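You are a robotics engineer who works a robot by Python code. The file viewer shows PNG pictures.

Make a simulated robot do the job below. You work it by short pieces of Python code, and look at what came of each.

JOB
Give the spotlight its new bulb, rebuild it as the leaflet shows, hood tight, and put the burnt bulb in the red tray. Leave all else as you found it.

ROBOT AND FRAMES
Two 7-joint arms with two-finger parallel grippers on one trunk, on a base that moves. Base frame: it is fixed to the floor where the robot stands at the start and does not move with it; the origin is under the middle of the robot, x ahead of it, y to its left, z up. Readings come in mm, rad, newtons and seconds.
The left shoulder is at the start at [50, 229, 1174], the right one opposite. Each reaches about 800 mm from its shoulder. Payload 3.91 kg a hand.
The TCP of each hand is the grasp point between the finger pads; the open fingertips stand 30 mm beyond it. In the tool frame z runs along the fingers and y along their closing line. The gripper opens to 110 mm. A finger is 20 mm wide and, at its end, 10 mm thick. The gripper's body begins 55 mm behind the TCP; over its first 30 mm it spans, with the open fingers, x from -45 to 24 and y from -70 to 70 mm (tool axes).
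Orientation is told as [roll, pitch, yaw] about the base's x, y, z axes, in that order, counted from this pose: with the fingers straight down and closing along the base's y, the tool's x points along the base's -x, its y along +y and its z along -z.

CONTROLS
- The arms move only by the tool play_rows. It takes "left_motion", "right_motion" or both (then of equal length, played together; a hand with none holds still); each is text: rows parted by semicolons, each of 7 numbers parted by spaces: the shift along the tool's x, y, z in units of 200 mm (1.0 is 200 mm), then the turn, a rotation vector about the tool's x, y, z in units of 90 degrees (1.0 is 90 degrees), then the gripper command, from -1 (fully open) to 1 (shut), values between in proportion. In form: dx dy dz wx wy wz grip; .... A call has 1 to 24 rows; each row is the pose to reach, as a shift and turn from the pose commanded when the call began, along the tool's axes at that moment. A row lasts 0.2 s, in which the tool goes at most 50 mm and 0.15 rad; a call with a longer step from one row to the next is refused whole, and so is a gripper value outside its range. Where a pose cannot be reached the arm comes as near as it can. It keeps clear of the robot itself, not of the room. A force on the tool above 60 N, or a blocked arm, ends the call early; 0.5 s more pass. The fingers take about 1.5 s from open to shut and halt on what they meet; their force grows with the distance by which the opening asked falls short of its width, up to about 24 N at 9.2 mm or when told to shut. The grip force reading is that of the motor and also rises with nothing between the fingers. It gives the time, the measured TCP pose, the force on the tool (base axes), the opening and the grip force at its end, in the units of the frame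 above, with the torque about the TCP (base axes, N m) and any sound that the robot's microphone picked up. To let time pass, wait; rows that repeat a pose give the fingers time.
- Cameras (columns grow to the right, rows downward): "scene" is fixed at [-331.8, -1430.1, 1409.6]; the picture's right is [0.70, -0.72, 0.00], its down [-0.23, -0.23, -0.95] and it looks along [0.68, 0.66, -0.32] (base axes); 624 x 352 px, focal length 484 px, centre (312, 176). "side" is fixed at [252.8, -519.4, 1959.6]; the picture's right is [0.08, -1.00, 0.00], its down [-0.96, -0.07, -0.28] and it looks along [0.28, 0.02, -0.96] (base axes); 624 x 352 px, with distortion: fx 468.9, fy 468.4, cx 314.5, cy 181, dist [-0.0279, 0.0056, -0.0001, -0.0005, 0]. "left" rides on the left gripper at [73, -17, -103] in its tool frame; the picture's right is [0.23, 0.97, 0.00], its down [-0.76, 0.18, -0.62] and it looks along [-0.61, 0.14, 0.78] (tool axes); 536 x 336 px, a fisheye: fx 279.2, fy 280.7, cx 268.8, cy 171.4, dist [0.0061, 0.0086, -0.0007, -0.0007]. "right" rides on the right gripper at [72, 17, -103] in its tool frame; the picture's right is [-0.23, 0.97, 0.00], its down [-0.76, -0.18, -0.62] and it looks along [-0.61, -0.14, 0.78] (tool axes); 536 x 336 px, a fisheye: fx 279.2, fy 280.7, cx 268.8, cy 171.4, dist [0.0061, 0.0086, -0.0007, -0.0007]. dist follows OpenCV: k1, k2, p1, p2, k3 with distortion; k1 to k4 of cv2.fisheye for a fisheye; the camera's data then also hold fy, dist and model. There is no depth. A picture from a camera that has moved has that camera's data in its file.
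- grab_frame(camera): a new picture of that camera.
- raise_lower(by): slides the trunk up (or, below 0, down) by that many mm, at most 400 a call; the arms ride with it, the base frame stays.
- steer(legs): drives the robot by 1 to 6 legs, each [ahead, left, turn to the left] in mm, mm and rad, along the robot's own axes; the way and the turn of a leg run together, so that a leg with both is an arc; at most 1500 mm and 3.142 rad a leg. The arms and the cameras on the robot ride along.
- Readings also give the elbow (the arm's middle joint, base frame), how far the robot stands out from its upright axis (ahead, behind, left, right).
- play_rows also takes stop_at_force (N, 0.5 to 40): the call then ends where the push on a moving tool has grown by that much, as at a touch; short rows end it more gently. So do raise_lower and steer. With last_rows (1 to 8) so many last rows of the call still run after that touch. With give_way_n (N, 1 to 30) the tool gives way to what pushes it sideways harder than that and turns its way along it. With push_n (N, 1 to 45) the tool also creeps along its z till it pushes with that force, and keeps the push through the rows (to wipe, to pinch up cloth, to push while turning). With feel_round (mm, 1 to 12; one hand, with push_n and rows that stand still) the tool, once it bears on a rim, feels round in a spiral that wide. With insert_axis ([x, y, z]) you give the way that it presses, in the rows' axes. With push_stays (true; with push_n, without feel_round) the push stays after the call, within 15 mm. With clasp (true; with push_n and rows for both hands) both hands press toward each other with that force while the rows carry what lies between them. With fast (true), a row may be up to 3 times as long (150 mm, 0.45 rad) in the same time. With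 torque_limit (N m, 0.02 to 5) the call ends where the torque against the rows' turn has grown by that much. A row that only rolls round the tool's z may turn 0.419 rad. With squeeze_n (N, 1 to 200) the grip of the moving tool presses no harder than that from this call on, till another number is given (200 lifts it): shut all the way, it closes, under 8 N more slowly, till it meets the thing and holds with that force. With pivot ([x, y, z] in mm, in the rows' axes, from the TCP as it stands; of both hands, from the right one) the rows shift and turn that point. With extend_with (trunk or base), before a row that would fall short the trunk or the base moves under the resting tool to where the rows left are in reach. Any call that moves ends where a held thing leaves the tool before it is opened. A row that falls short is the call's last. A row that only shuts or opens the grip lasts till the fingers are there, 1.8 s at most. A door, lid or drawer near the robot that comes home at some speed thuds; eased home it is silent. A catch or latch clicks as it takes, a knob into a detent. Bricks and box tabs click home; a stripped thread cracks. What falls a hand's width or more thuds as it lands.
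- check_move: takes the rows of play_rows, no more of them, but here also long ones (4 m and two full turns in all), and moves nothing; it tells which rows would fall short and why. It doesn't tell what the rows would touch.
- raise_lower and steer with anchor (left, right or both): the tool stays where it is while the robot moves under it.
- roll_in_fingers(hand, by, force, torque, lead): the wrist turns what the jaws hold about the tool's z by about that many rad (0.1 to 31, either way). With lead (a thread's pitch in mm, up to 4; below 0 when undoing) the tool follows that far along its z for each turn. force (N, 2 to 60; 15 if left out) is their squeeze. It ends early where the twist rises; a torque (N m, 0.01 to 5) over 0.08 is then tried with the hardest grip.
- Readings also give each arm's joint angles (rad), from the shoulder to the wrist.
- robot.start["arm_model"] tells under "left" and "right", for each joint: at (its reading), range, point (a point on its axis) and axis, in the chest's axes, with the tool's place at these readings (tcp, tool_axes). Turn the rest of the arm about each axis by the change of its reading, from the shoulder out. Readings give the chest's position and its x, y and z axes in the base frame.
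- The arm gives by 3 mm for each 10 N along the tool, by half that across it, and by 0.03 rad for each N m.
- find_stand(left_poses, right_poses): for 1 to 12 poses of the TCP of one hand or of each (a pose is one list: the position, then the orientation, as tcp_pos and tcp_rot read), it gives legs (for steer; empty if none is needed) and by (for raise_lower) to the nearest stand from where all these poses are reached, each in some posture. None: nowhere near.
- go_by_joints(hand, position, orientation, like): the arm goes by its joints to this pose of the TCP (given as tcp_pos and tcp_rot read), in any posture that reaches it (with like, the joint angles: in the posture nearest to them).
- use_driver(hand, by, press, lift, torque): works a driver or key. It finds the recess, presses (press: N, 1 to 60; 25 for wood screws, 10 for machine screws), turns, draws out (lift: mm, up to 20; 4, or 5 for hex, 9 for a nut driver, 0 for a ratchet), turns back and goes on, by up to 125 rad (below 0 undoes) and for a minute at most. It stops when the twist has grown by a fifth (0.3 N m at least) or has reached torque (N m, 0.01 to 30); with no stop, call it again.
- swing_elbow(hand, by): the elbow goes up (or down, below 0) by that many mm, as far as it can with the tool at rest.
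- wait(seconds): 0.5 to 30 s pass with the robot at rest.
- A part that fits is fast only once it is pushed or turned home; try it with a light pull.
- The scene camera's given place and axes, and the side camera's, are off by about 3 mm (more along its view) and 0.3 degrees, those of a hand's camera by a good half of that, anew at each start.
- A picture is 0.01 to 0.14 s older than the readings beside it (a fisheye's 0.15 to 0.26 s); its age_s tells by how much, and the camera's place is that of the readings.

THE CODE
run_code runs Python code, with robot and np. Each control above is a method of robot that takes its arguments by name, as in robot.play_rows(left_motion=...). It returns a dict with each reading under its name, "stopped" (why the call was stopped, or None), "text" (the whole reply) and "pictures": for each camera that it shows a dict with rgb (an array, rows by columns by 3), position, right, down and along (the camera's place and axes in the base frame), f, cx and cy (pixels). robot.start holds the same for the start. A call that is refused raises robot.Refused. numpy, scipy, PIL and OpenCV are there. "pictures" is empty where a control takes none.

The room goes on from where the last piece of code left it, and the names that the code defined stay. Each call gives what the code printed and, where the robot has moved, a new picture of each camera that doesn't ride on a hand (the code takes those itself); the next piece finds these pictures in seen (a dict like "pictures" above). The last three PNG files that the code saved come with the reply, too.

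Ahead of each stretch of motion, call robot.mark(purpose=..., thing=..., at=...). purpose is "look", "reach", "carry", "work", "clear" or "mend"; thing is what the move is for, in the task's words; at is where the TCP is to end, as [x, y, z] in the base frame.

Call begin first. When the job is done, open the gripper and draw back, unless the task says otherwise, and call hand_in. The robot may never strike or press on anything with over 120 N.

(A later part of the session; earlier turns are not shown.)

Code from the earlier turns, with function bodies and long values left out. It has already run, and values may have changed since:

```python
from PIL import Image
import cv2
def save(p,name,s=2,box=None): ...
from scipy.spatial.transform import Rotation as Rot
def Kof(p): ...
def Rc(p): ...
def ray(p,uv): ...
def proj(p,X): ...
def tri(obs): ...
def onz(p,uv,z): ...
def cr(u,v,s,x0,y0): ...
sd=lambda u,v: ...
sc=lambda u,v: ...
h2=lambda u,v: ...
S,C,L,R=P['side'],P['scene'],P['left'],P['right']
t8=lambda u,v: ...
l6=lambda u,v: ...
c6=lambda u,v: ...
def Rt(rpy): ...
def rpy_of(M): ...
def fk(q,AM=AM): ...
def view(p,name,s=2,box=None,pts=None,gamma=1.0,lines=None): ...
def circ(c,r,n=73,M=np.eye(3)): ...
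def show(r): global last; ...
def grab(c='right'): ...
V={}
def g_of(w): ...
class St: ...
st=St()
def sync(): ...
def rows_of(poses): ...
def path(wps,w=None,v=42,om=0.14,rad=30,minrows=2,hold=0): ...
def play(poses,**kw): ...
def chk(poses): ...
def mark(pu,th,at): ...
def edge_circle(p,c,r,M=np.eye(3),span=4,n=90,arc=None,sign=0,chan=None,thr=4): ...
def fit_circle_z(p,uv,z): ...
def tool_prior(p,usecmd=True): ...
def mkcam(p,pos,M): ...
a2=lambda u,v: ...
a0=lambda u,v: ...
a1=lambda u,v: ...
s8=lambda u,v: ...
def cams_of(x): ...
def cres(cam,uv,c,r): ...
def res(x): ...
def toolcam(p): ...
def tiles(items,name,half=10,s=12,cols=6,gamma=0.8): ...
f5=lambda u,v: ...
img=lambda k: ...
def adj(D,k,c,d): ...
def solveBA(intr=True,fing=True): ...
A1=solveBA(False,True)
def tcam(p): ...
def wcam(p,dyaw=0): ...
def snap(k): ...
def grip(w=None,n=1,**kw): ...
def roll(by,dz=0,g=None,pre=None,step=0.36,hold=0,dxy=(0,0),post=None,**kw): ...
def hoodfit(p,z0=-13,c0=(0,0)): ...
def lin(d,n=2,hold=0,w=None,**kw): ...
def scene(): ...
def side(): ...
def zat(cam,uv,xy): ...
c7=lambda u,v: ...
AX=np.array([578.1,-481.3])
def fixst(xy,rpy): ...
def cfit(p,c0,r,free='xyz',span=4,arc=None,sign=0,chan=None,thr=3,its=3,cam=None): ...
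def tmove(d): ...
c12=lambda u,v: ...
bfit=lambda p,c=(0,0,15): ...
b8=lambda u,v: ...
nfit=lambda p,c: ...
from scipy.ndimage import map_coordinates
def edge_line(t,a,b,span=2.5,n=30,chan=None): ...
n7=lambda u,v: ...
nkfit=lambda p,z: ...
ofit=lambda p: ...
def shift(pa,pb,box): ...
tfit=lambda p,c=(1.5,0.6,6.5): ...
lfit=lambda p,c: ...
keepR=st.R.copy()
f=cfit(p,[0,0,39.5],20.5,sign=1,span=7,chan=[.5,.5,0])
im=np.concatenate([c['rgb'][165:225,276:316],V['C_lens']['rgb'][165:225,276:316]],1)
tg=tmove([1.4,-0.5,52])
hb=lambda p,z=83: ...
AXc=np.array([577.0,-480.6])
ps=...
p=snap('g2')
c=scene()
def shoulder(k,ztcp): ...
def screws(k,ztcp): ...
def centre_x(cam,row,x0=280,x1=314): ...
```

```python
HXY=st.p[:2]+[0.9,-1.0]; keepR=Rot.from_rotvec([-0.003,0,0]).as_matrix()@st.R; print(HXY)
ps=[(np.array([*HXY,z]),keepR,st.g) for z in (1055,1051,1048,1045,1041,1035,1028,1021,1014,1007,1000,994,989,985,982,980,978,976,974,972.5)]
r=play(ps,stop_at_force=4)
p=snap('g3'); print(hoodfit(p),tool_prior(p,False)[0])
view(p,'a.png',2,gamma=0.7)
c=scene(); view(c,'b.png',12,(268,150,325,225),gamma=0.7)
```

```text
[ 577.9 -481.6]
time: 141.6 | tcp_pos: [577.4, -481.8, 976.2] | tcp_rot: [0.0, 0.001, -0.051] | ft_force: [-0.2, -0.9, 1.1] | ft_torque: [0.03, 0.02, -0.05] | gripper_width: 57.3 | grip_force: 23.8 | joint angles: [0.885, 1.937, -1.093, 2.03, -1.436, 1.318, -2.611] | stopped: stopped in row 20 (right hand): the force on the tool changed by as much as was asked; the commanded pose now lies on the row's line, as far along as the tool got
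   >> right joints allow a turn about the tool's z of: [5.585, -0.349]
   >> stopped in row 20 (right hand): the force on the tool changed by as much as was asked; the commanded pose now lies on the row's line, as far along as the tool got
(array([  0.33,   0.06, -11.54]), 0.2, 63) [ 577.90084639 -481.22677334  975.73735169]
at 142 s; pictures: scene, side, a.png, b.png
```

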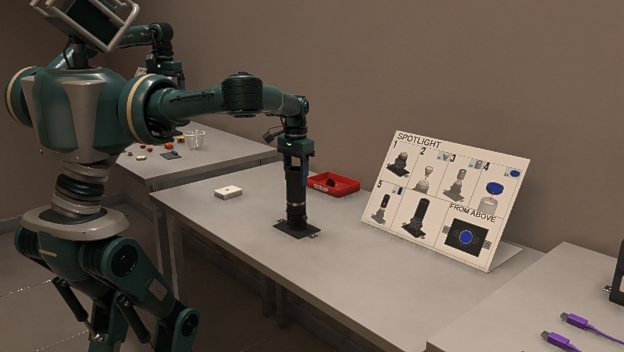

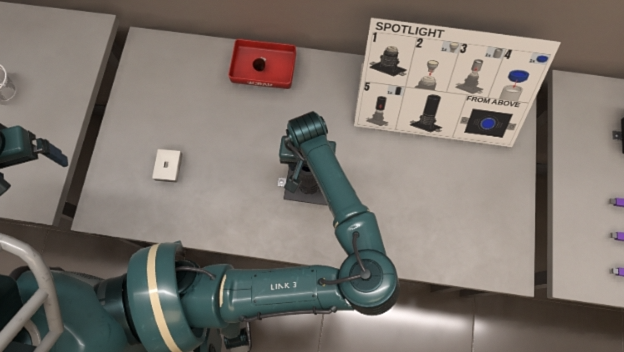

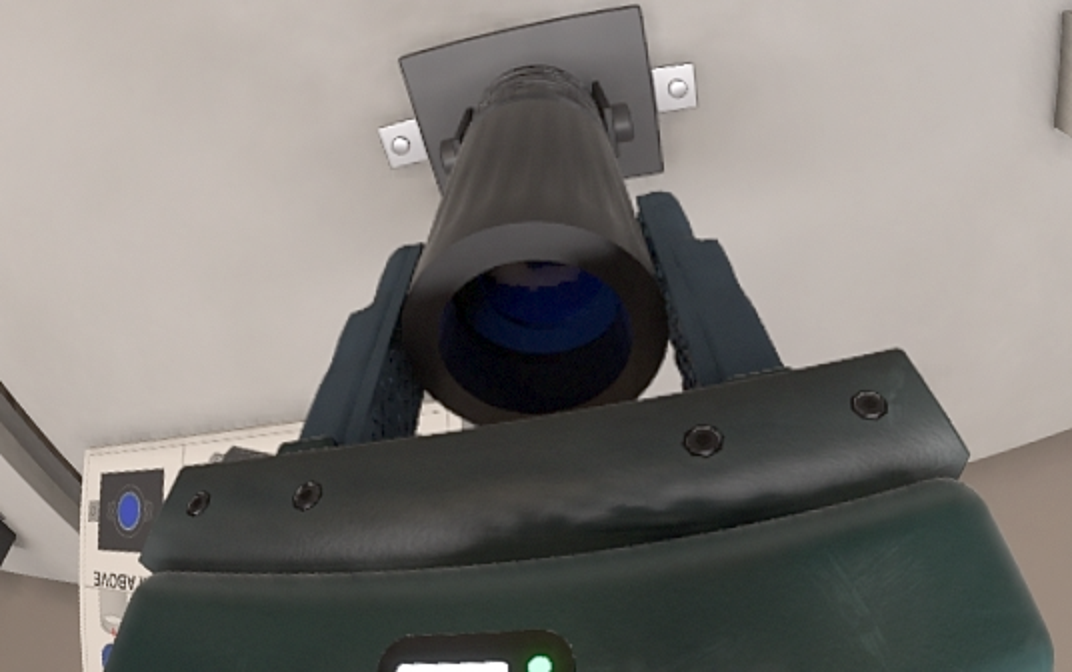

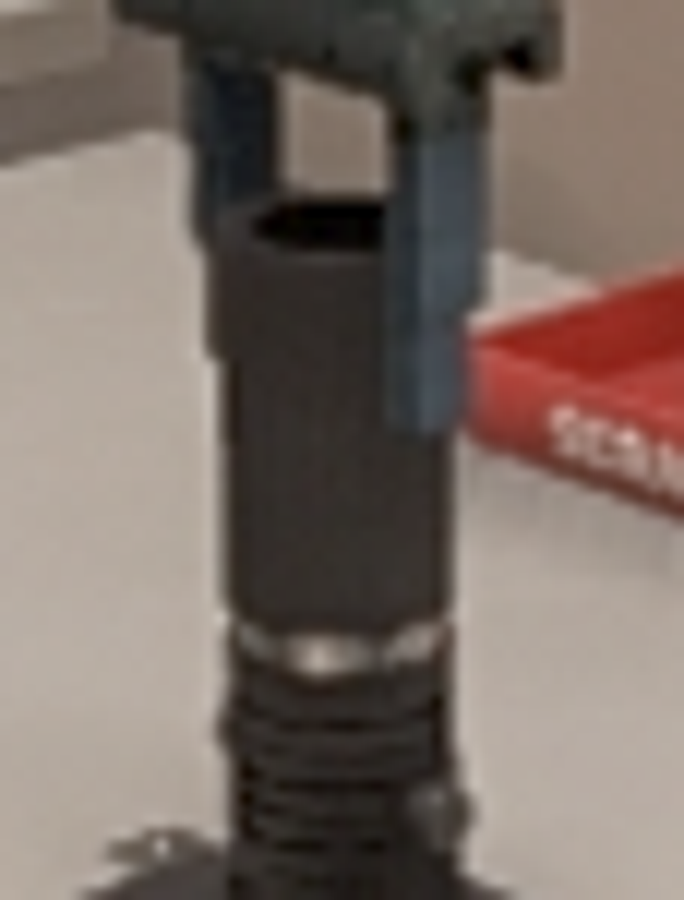

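```python
st.p=np.array([*HXY,975.8]); st.R=keepR
mark('work','spotlight hood',[*HXY,968])
r=roll(2.6,dz=2.3,torque_limit=0.5); done=2.6
p=snap('g4'); print(hoodfit(p),tool_prior(p,False)[0],st.p)
if not r['stopped'] and r['right_ft_force'][2]<12:
    r=roll(2.5,dz=1.2,torque_limit=0.5); done+=2.5
    p=snap('g5'); print(hoodfit(p),tool_prior(p,False)[0],st.p)
c=scene(); view(c,'b.png',12,(268,150,325,225),gamma=0.7)
```

```text
time: 143.8 | tcp_pos: [577.3, -480.2, 974.3] | tcp_rot: [0.001, -0.001, -2.65] | ft_force: [-1.6, -3.5, 2.6] | ft_torque: [0.04, 0.04, 0.04] | gripper_width: 57.3 | grip_force: 23.7 | joint angles: [0.782, 1.957, -1.028, 2.028, -1.412, 1.269, -0.016] | stopped: None
   >> right joints allow a turn about the tool's z of: [2.967, -2.967]
(array([  0.32,   0.07, -11.43]), 0.12, 69) [ 577.94830102 -481.01402214  974.73743152] [ 577.9        -481.60689999  973.50001035]
time: 145.8 | tcp_pos: [578.3, -482.1, 972.6] | tcp_rot: [0.0, 0.001, 1.132] | ft_force: [-1.4, -3.6, 2.5] | ft_torque: [0.03, 0.03, 0.07] | gripper_width: 57.3 | grip_force: 24.5 | joint angles: [0.66, 1.986, -0.955, 2.028, -1.377, 1.211, 2.477] | stopped: None
   >> right joints allow a turn about the tool's z of: [0.524, -5.411]
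(array([  0.4 ,   0.08, -11.61]), 0.2, 67) [ 578.17974153 -481.12175515  973.50598842] [ 577.9        -481.61049998  972.30001575]
at 146 s; pictures: scene, side, b.png
```

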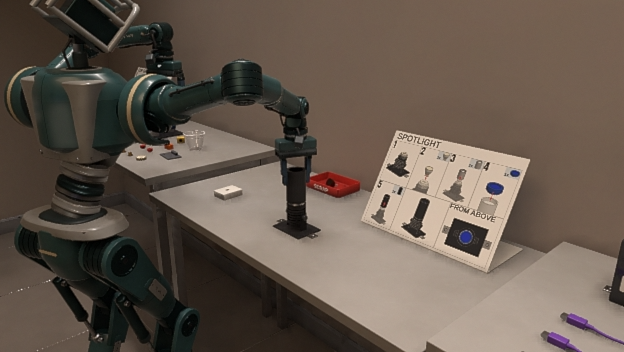

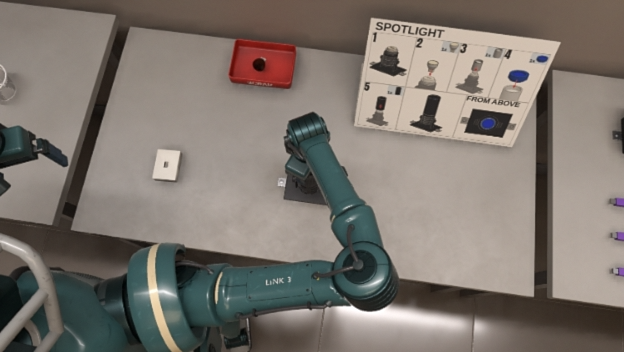

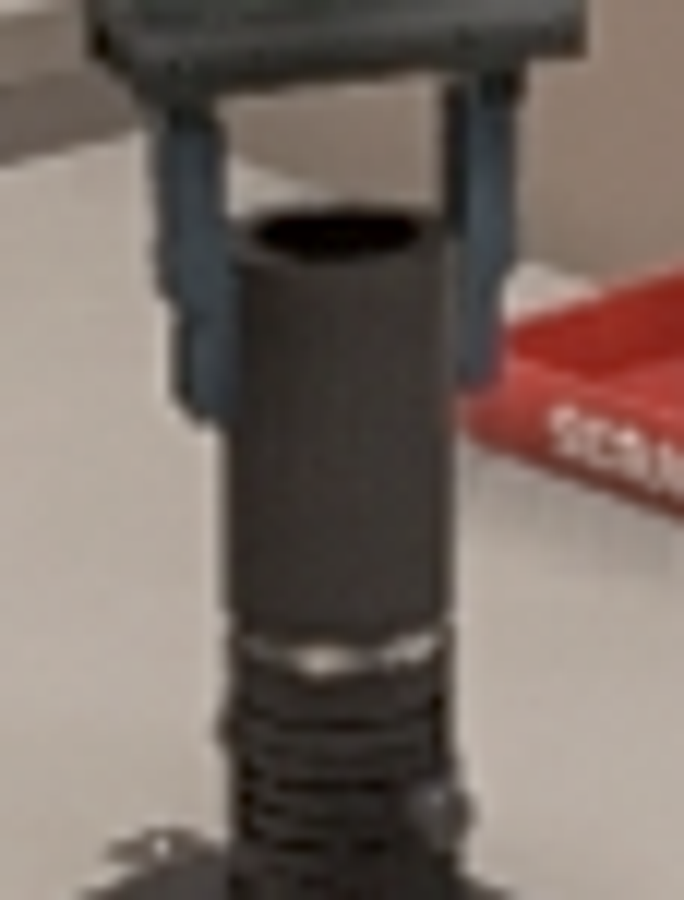

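```python
HXY=np.array([577.7,-482.0])
for i in range(2):
    roll(-5.1,g=g_of(68),pre=g_of(68),dxy=HXY-st.p[:2],step=0.41)
    p=snap('g6'); print(hoodfit(p))
    r=roll(5.1,dz=2.6,g=1,pre=1,torque_limit=0.5); done+=5.1
    p=snap('g7'); print(hoodfit(p),tool_prior(p,False)[0],st.p,done)
    if r['stopped'] or abs(r['right_ft_force'][2])>10: break
c=scene(); view(c,'b.png',12,(268,150,325,225),gamma=0.7)
```

```text
time: 150.3 | tcp_pos: [578.2, -480.5, 972.7] | tcp_rot: [-0.009, -0.001, -0.047] | ft_force: [0.1, 0.0, -0.7] | ft_torque: [0.01, -0.02, -0.01] | gripper_width: 68.2 | grip_force: 0.1 | joint angles: [0.838, 1.941, -1.068, 2.032, -1.438, 1.293, -2.608] | stopped: None
   >> right joints allow a turn about the tool's z of: [5.585, -0.349]
(array([  0.58,  -0.67, -12.68]), 0.31, 66)
time: 154.3 | tcp_pos: [578.5, -481.1, 969.2] | tcp_rot: [-0.002, -0.001, 1.133] | ft_force: [0.1, -0.4, -0.3] | ft_torque: [-0.01, 0.01, 0.03] | gripper_width: 55.7 | grip_force: 23.7 | joint angles: [0.646, 1.988, -0.956, 2.03, -1.379, 1.192, 2.477] | stopped: None
   >> right joints allow a turn about the tool's z of: [0.524, -5.411]
(array([  0.73,  -0.02, -12.82]), 0.21, 69) [ 578.44354394 -481.20730583  969.52156244] [ 577.7        -482.00779999  969.70002745] 10.2
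time: 157.9 | tcp_pos: [578.5, -481.5, 969.4] | tcp_rot: [-0.002, -0.003, -0.048] | ft_force: [-0.1, -0.4, -0.8] | ft_torque: [-0.01, 0.01, -0.01] | gripper_width: 67.7 | grip_force: 0.1 | joint angles: [0.853, 1.941, -1.087, 2.03, -1.44, 1.285, -2.611] | stopped: None
   >> right joints allow a turn about the tool's z of: [5.585, -0.349]
(array([  0.55,   0.14, -12.41]), 0.28, 68)
time: 161.9 | tcp_pos: [578.4, -481.7, 968.3] | tcp_rot: [-0.003, 0.0, 1.132] | ft_force: [0.1, -1.0, 3.0] | ft_torque: [0.0, 0.05, 0.03] | gripper_width: 57.3 | grip_force: 23.5 | joint angles: [0.637, 1.986, -0.955, 2.03, -1.382, 1.187, 2.48] | stopped: None
   >> right joints allow a turn about the tool's z of: [0.524, -5.411]
(array([  0.96,   0.01, -12.75]), 0.21, 67) [ 578.8233496  -481.01302286  967.67504688] [ 577.7        -482.00779999  967.10003915] 15.299999999999999
at 162 s; pictures: scene, side, b.png
```

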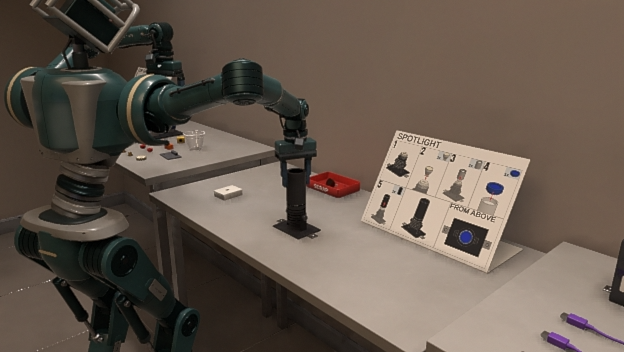

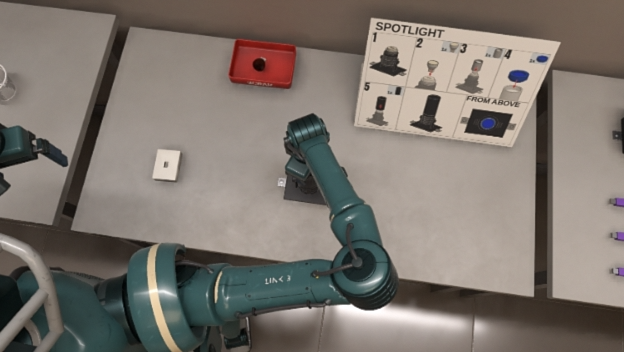

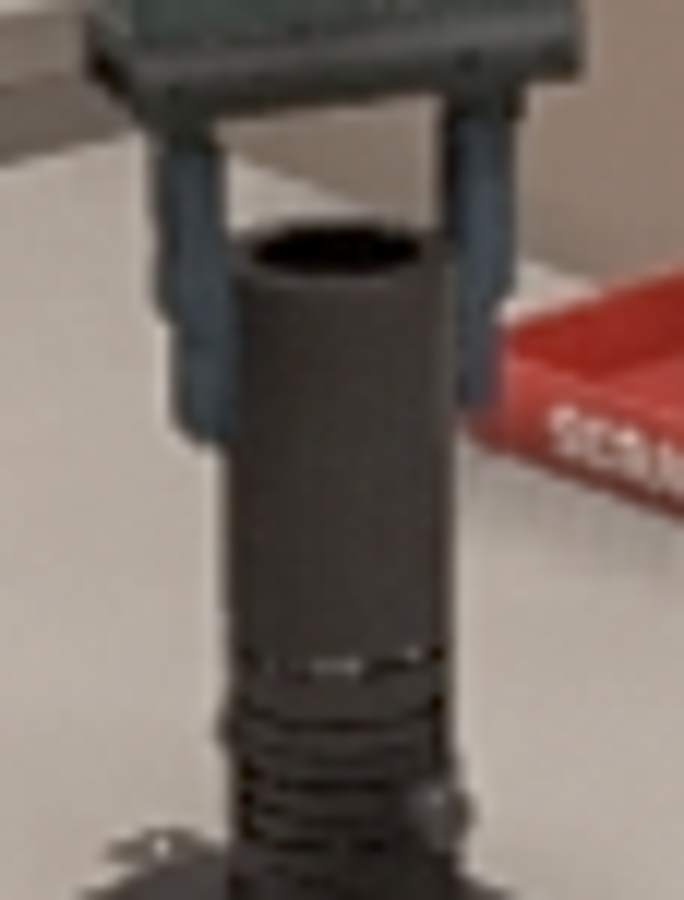

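```python
roll(-5.1,g=g_of(68),pre=g_of(68),step=0.41)
p=snap('g8'); print(hoodfit(p))
keep=(st.p.copy(),st.R.copy())
ang=np.cumsum([0.2,0.38,0.38,0.38,0.36,0.3,0.22]+[0.15]*16)
rows=['0 0 0 0 0 0 1']+[f'0 0 {a*3/(2*np.pi)/200:.6f} 0 0 {a/(np.pi/2):.5f} 1' for a in ang]
mark('work','spotlight hood',[*HXY,965.5])
r=show(robot.play_rows(right_motion='; '.join(rows),torque_limit=0.45)); st.g=1.0; sync()
turn=(-0.05-r['right_tcp_rot'][2])%(2*np.pi); print('turned',turn,'total',done+turn)
p=snap('g9'); print(hoodfit(p),tool_prior(p,False)[0]); view(p,'a.png',2,gamma=0.7)
c=scene(); view(c,'b.png',12,(268,150,325,225),gamma=0.7)
```

```text
time: 165.6 | tcp_pos: [577.3, -479.9, 966.7] | tcp_rot: [-0.003, -0.002, -0.043] | ft_force: [-0.6, 0.5, -0.9] | ft_torque: [0.0, -0.03, -0.02] | gripper_width: 68.4 | grip_force: 0.1 | joint angles: [0.84, 1.936, -1.089, 2.032, -1.447, 1.274, -2.609] | stopped: None
   >> right joints allow a turn about the tool's z of: [5.585, -0.349]
(array([  0.49,  -0.66, -13.98]), 0.24, 66)
time: 170.1 | tcp_pos: [578.6, -481.0, 965.7] | tcp_rot: [0.0, -0.001, 2.64] | ft_force: [0.8, -0.6, 1.3] | ft_torque: [-0.01, -0.11, -0.27] | gripper_width: 57.5 | grip_force: 23.4 | joint angles: [0.73, 1.958, -1.021, 2.026, -1.414, 1.223, 0.977] | stopped: stopped in row 18 (right hand): the torque grew by the amount asked; the commanded pose is now the measured one
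   >> right joints allow a turn about the tool's z of: [2.094, -3.84]
   >> stopped in row 18 (right hand): the torque grew by the amount asked; the commanded pose is now the measured one
turned 3.5931853071795863 total 18.893185307179586
(array([  0.43,   0.05, -14.24]), 0.22, 56) [ 578.13755509 -481.11351955  964.56031804]
at 170 s; pictures: scene, side, a.png, b.png
```

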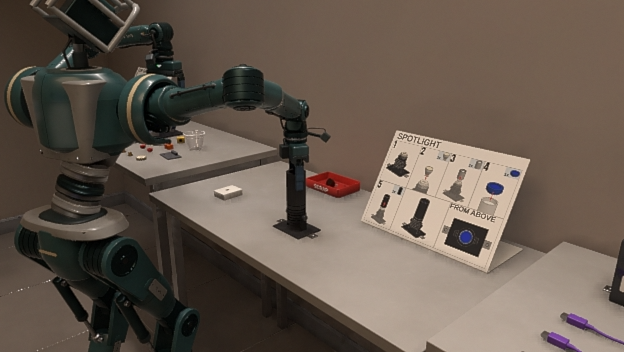

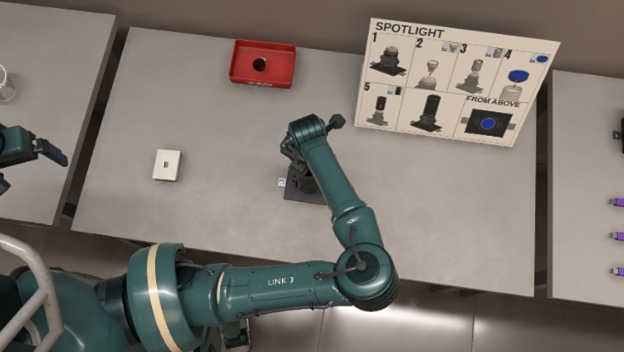

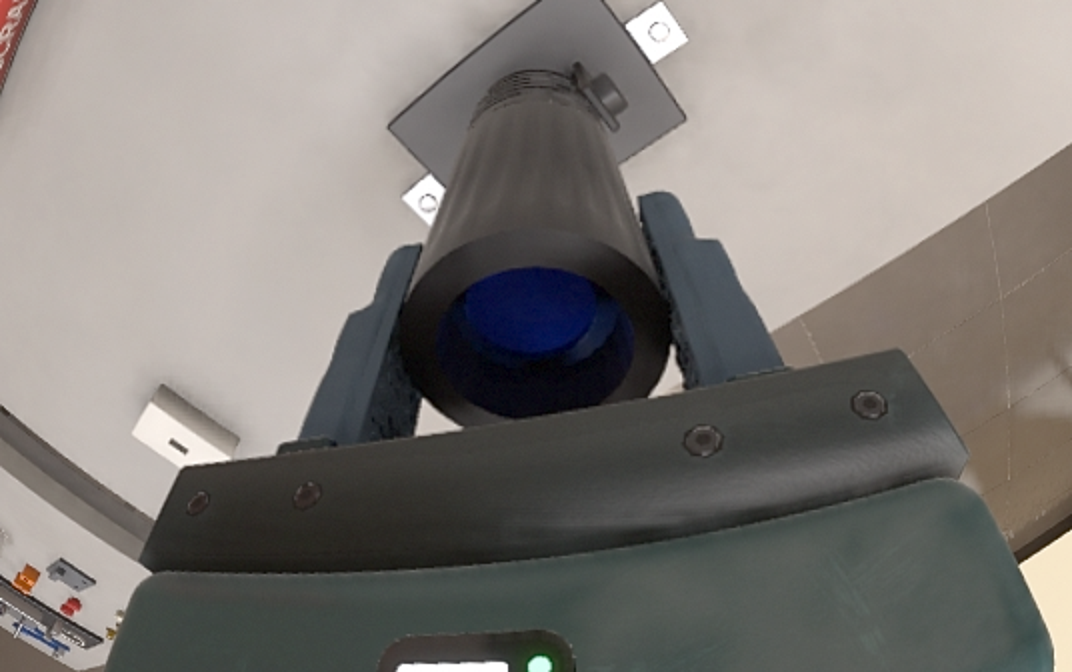

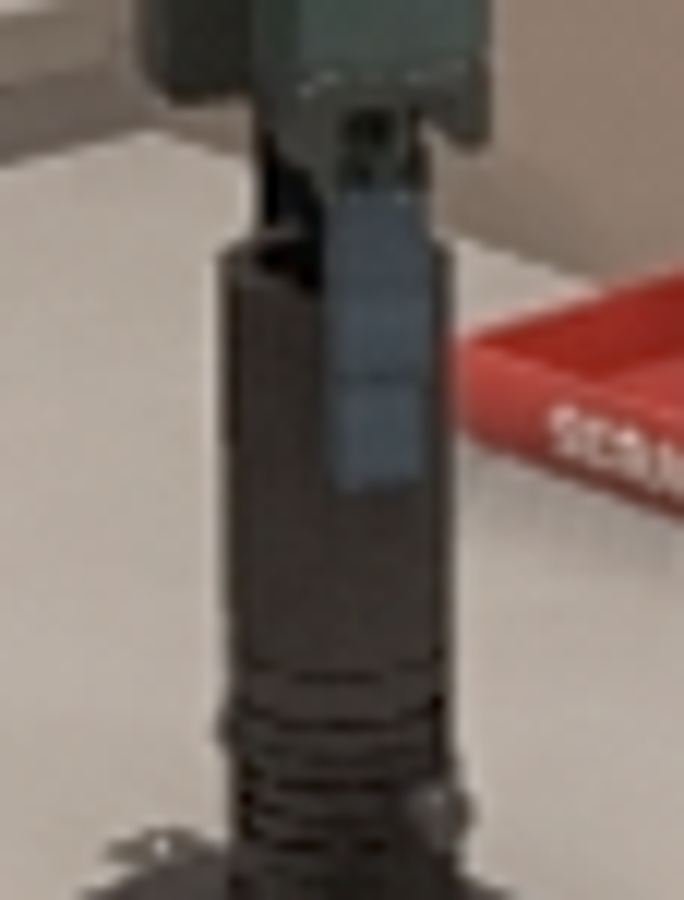

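```python
rows=[f'0 0 0 0 0 {a/(np.pi/2):.5f} 1' for a in np.arange(1,11)*0.015]
r=show(robot.play_rows(right_motion='; '.join(rows),torque_limit=1.0)); sync()
p=snap('g10'); print(hoodfit(p),tool_prior(p,False)[0])
```

```text
time: 172.6 | tcp_pos: [578.2, -480.8, 965.6] | tcp_rot: [0.001, -0.001, 2.517] | ft_force: [-0.1, -0.4, 0.6] | ft_torque: [-0.01, -0.06, 0.38] | gripper_width: 57.2 | grip_force: 22.4 | joint angles: [0.719, 1.96, -1.016, 2.028, -1.412, 1.218, 1.103] | stopped: None
   >> right joints allow a turn about the tool's z of: [1.92, -4.014]
(array([  0.75,   0.02, -14.11]), 0.22, 57) [ 578.76533851 -480.41722184  965.09114319]
at 173 s; pictures: scene, side
```

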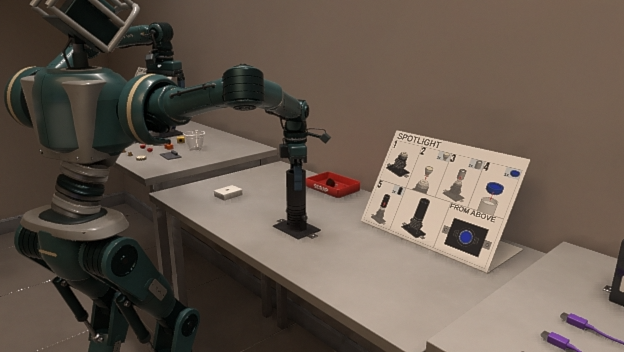

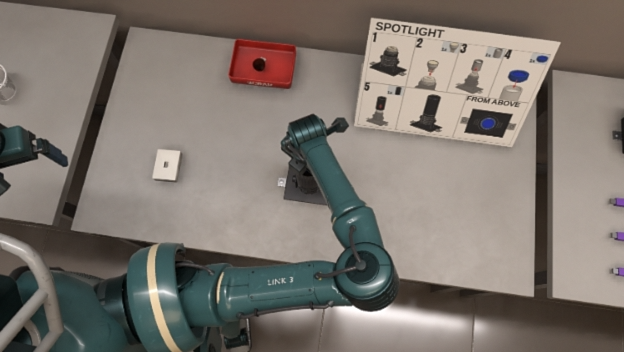

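```python
def unwrap(k,ztop):
    t=tcam(V[k]); th=np.arange(-1.0,1.0,0.005); zs=np.linspace(ztop+8,ztop+85,60)
    hf=hoodfit(V[k])[0]; g=t['rgb'].astype(float).mean(2)
    X=np.array([[hf[0]-0.006*(z-ztop)+28.5*np.cos(a),28.5*np.sin(a),z] for z in zs for a in th]); uv=proj(t,X)
    return th,map_coordinates(g,[uv[:,1],uv[:,0]],order=1).reshape(len(zs),len(th))
from scipy.ndimage import gaussian_filter1d
prof={}; ims=[]
for k in ('g8','g9','g10'):
    th,U=unwrap(k,-14); a=np.log(U.mean(0)); prof[k]=gaussian_filter1d(a,2)-gaussian_filter1d(a,14)
    Un=np.log(U)-gaussian_filter1d(np.log(U),20,axis=1); ims.append(np.clip(128+Un*1500,0,255))
Image.fromarray(np.concatenate(ims).astype(np.uint8)).resize((1200,540)).save('a.png')
cc=[(np.corrcoef(prof['g9'][60:-60],prof['g10'][60+s:len(th)-60+s])[0,1].round(2),round(s*0.005,3)) for s in range(-50,51)]
print(sorted(cc)[::-1][:5],cc[50])
```

```text
[(np.float64(0.91), -0.075), (np.float64(0.9), -0.07), (np.float64(0.9), -0.08), (np.float64(0.88), -0.065), (np.float64(0.87), 0.18)] (np.float64(-0.18), 0.0)
at 173 s; pictures: a.png
```

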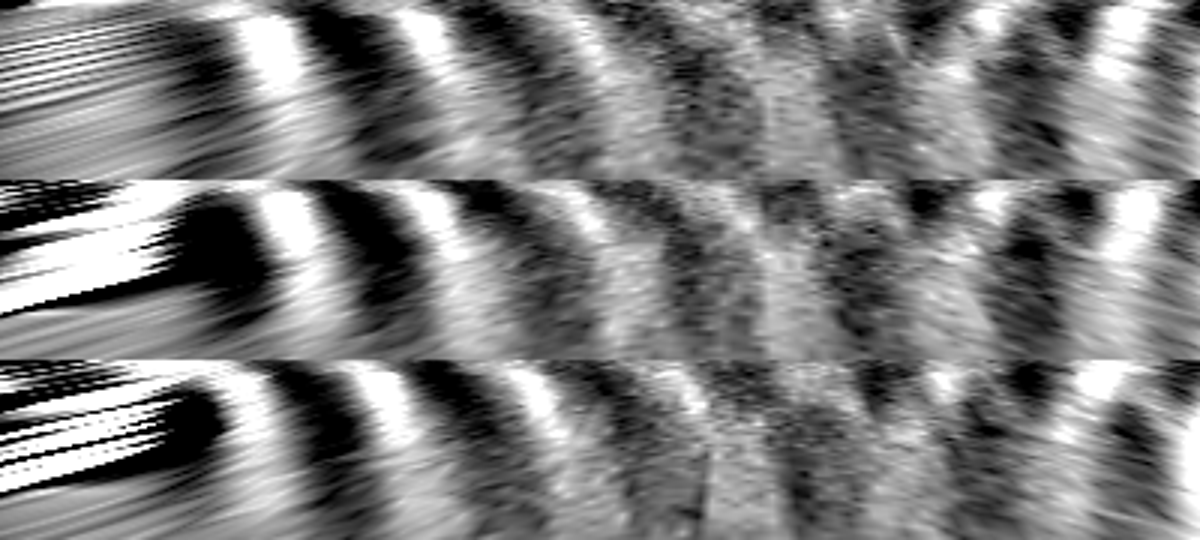

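```python
def topview(k,z,half=110,res=0.4):
    t=tcam(V[k]); g=t['rgb'].astype(np.float32).mean(2); return t,g
def ring_prof(k,z,rs,th):
    t,g=topview(k,z); X=np.array([[r*np.cos(a),r*np.sin(a),z] for r in rs for a in th]); uv=proj(t,X)
    return map_coordinates(g,[uv[:,1],uv[:,0]],order=1,mode='nearest').reshape(len(rs),len(th))
for k in ('g9','g10'):
    w=wcam(V[k]); t=tcam(V[k]); pp,M=tool_prior(V[k]); T=lambda X:np.array([*(M.T@(X-pp))[:2],pp[2]-802.5])
    P_=A1[4]; out=[]
    for a,b,s0,s1 in (('FL','FR',0.02,0.7),('FL','NL',0.02,0.45),('FR','NR',0.65,0.98)):
        A,B=T(P_[a]),T(P_[b]); l=edge_line(t,A+(B-A)*s0,A+(B-A)*s1,span=6); out.append(round(float(np.arctan2(l[1],l[0])%(np.pi/2)),3))
    print(k,out)
def phase(k,ztop):
    th,U=unwrap(k,ztop); a=np.log(U.mean(0)); a=gaussian_filter1d(a,2)-gaussian_filter1d(a,14); m=(th>-0.55)&(th<0.8); win=np.hanning(m.sum())
    return round(float(-np.angle((a[m]*win*np.exp(-24j*th[m])).sum())/24),3)
for k in ('h0','h1','h2','g3','g4','g5','g8','g9','g10'): print(k,phase(k,hoodfit(V[k])[0][2]))
```

```text
g9 [1.132, 1.13, 1.13]
g10 [1.035, 1.028, 1.028]
h0 -0.106
h1 -0.099
h2 -0.121
g3 -0.05
g4 -0.025
g5 -0.047
g8 0.023
g9 0.02
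g10 -0.074
at 173 s; pictures: none, as the robot has not moved
```

```python
mark('clear','spotlight hood',[520,-560,1090])
grip(80)
play(path([([*st.p[:2],1045],None),([520,-560,1090],None)],w=110,rad=25,v=34))
c=scene(); s_=side()
im=np.concatenate([c['rgb'][155:250,200:370],C['rgb'][155:250,200:370]],0); Image.fromarray(im).resize((170*6,190*6),Image.BICUBIC).save('a.png')
print('hood top shift',shift(C,c,(282,163,309,180)),'block',shift(S,s_,(148,172,185,188)),'tray',shift(S,s_,(278,38,302,92)))
p=snap('end'); view(p,'b.png',2,gamma=0.7)
```

```text
time: 173.6 | tcp_pos: [578.2, -480.8, 965.6] | tcp_rot: [-0.001, 0.001, 2.505] | ft_force: [-0.4, -1.0, -1.4] | ft_torque: [-0.02, 0.01, -0.01] | gripper_width: 79.9 | grip_force: 0.1 | joint angles: [0.719, 1.96, -1.016, 2.028, -1.41, 1.218, 1.112] | stopped: None
   >> right joints allow a turn about the tool's z of: [1.92, -4.014]
time: 175.5 | tcp_pos: [519.1, -560.0, 1091.7] | tcp_rot: [-0.002, 0.001, 2.505] | ft_force: [0.7, -0.1, 0.6] | ft_torque: [0.01, 0.01, -0.03] | gripper_width: 109.8 | grip_force: 0.1 | joint angles: [0.927, 2.286, -0.974, 1.948, -1.164, 1.496, 0.754] | stopped: None
   >> right joints allow a turn about the tool's z of: [2.443, -3.84]
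hood top shift (array([0.  , 0.05], dtype=float32), 1.0) block (array([ 0.1 , -0.12], dtype=float32), 0.993) tray (array([ 0.03, -0.05], dtype=float32), 0.994)
at 175 s; pictures: scene, side, a.png, b.png
```

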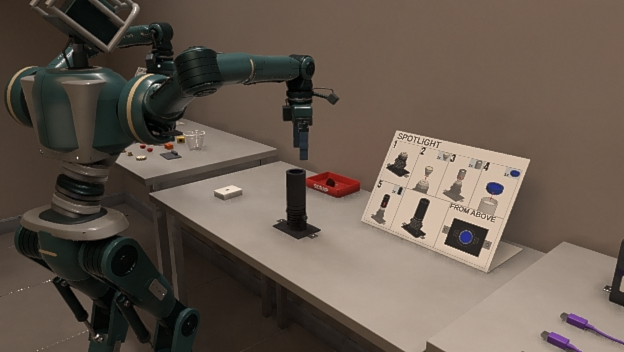

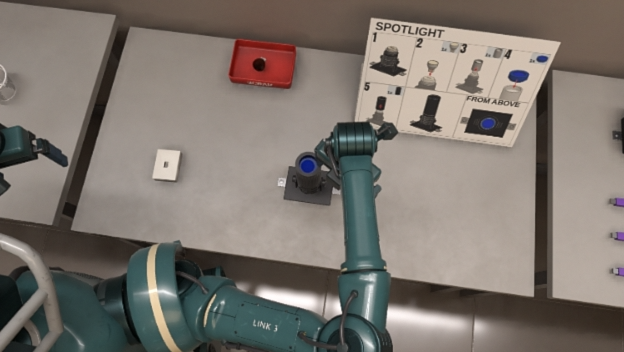

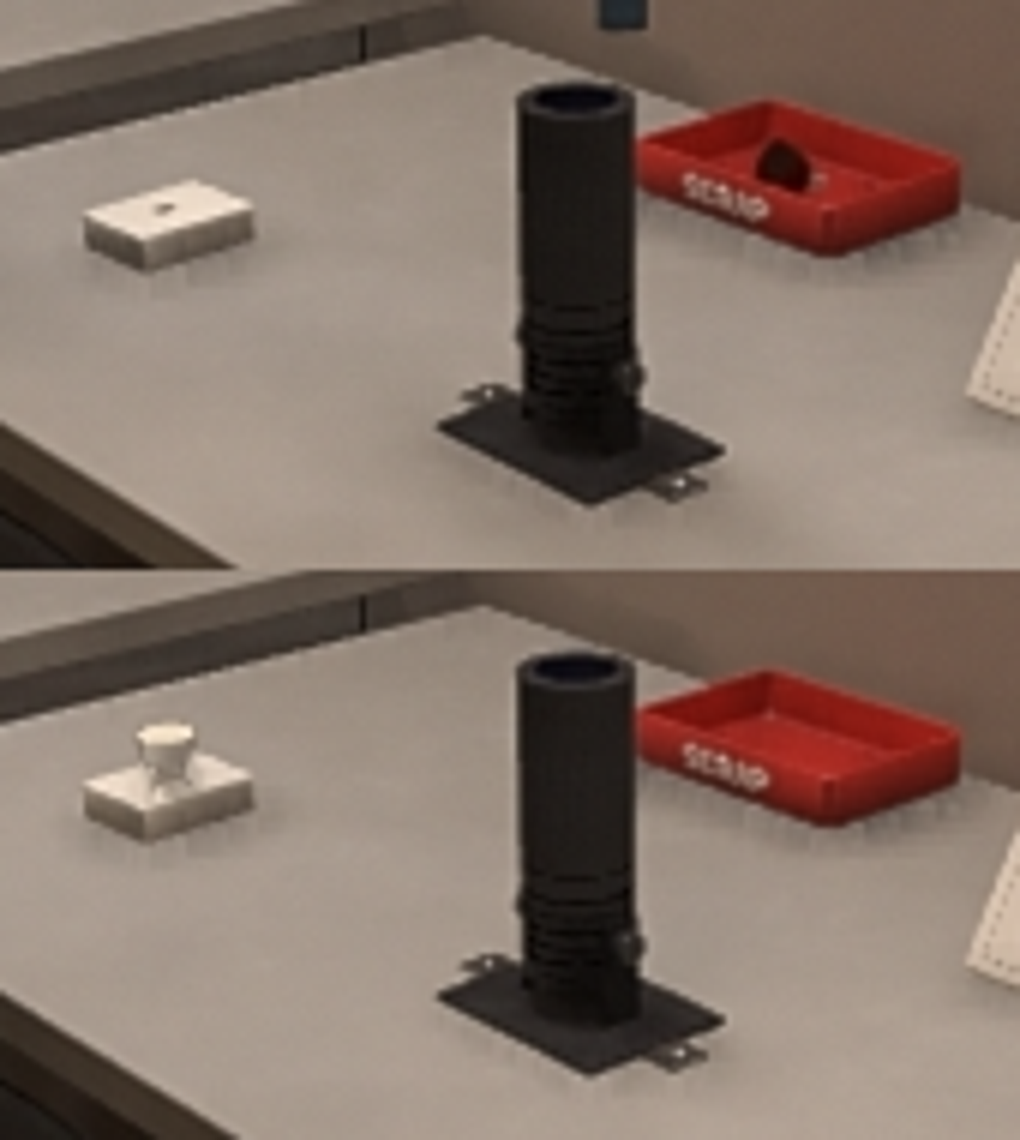

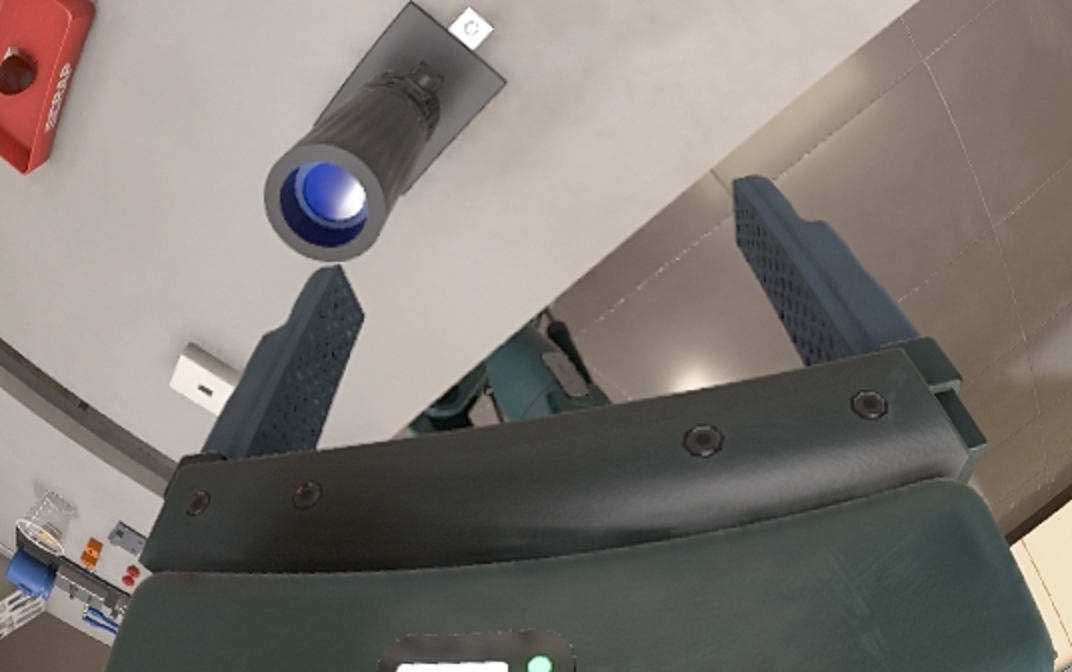

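Request:
hand_in()

```text
Handed in.
```

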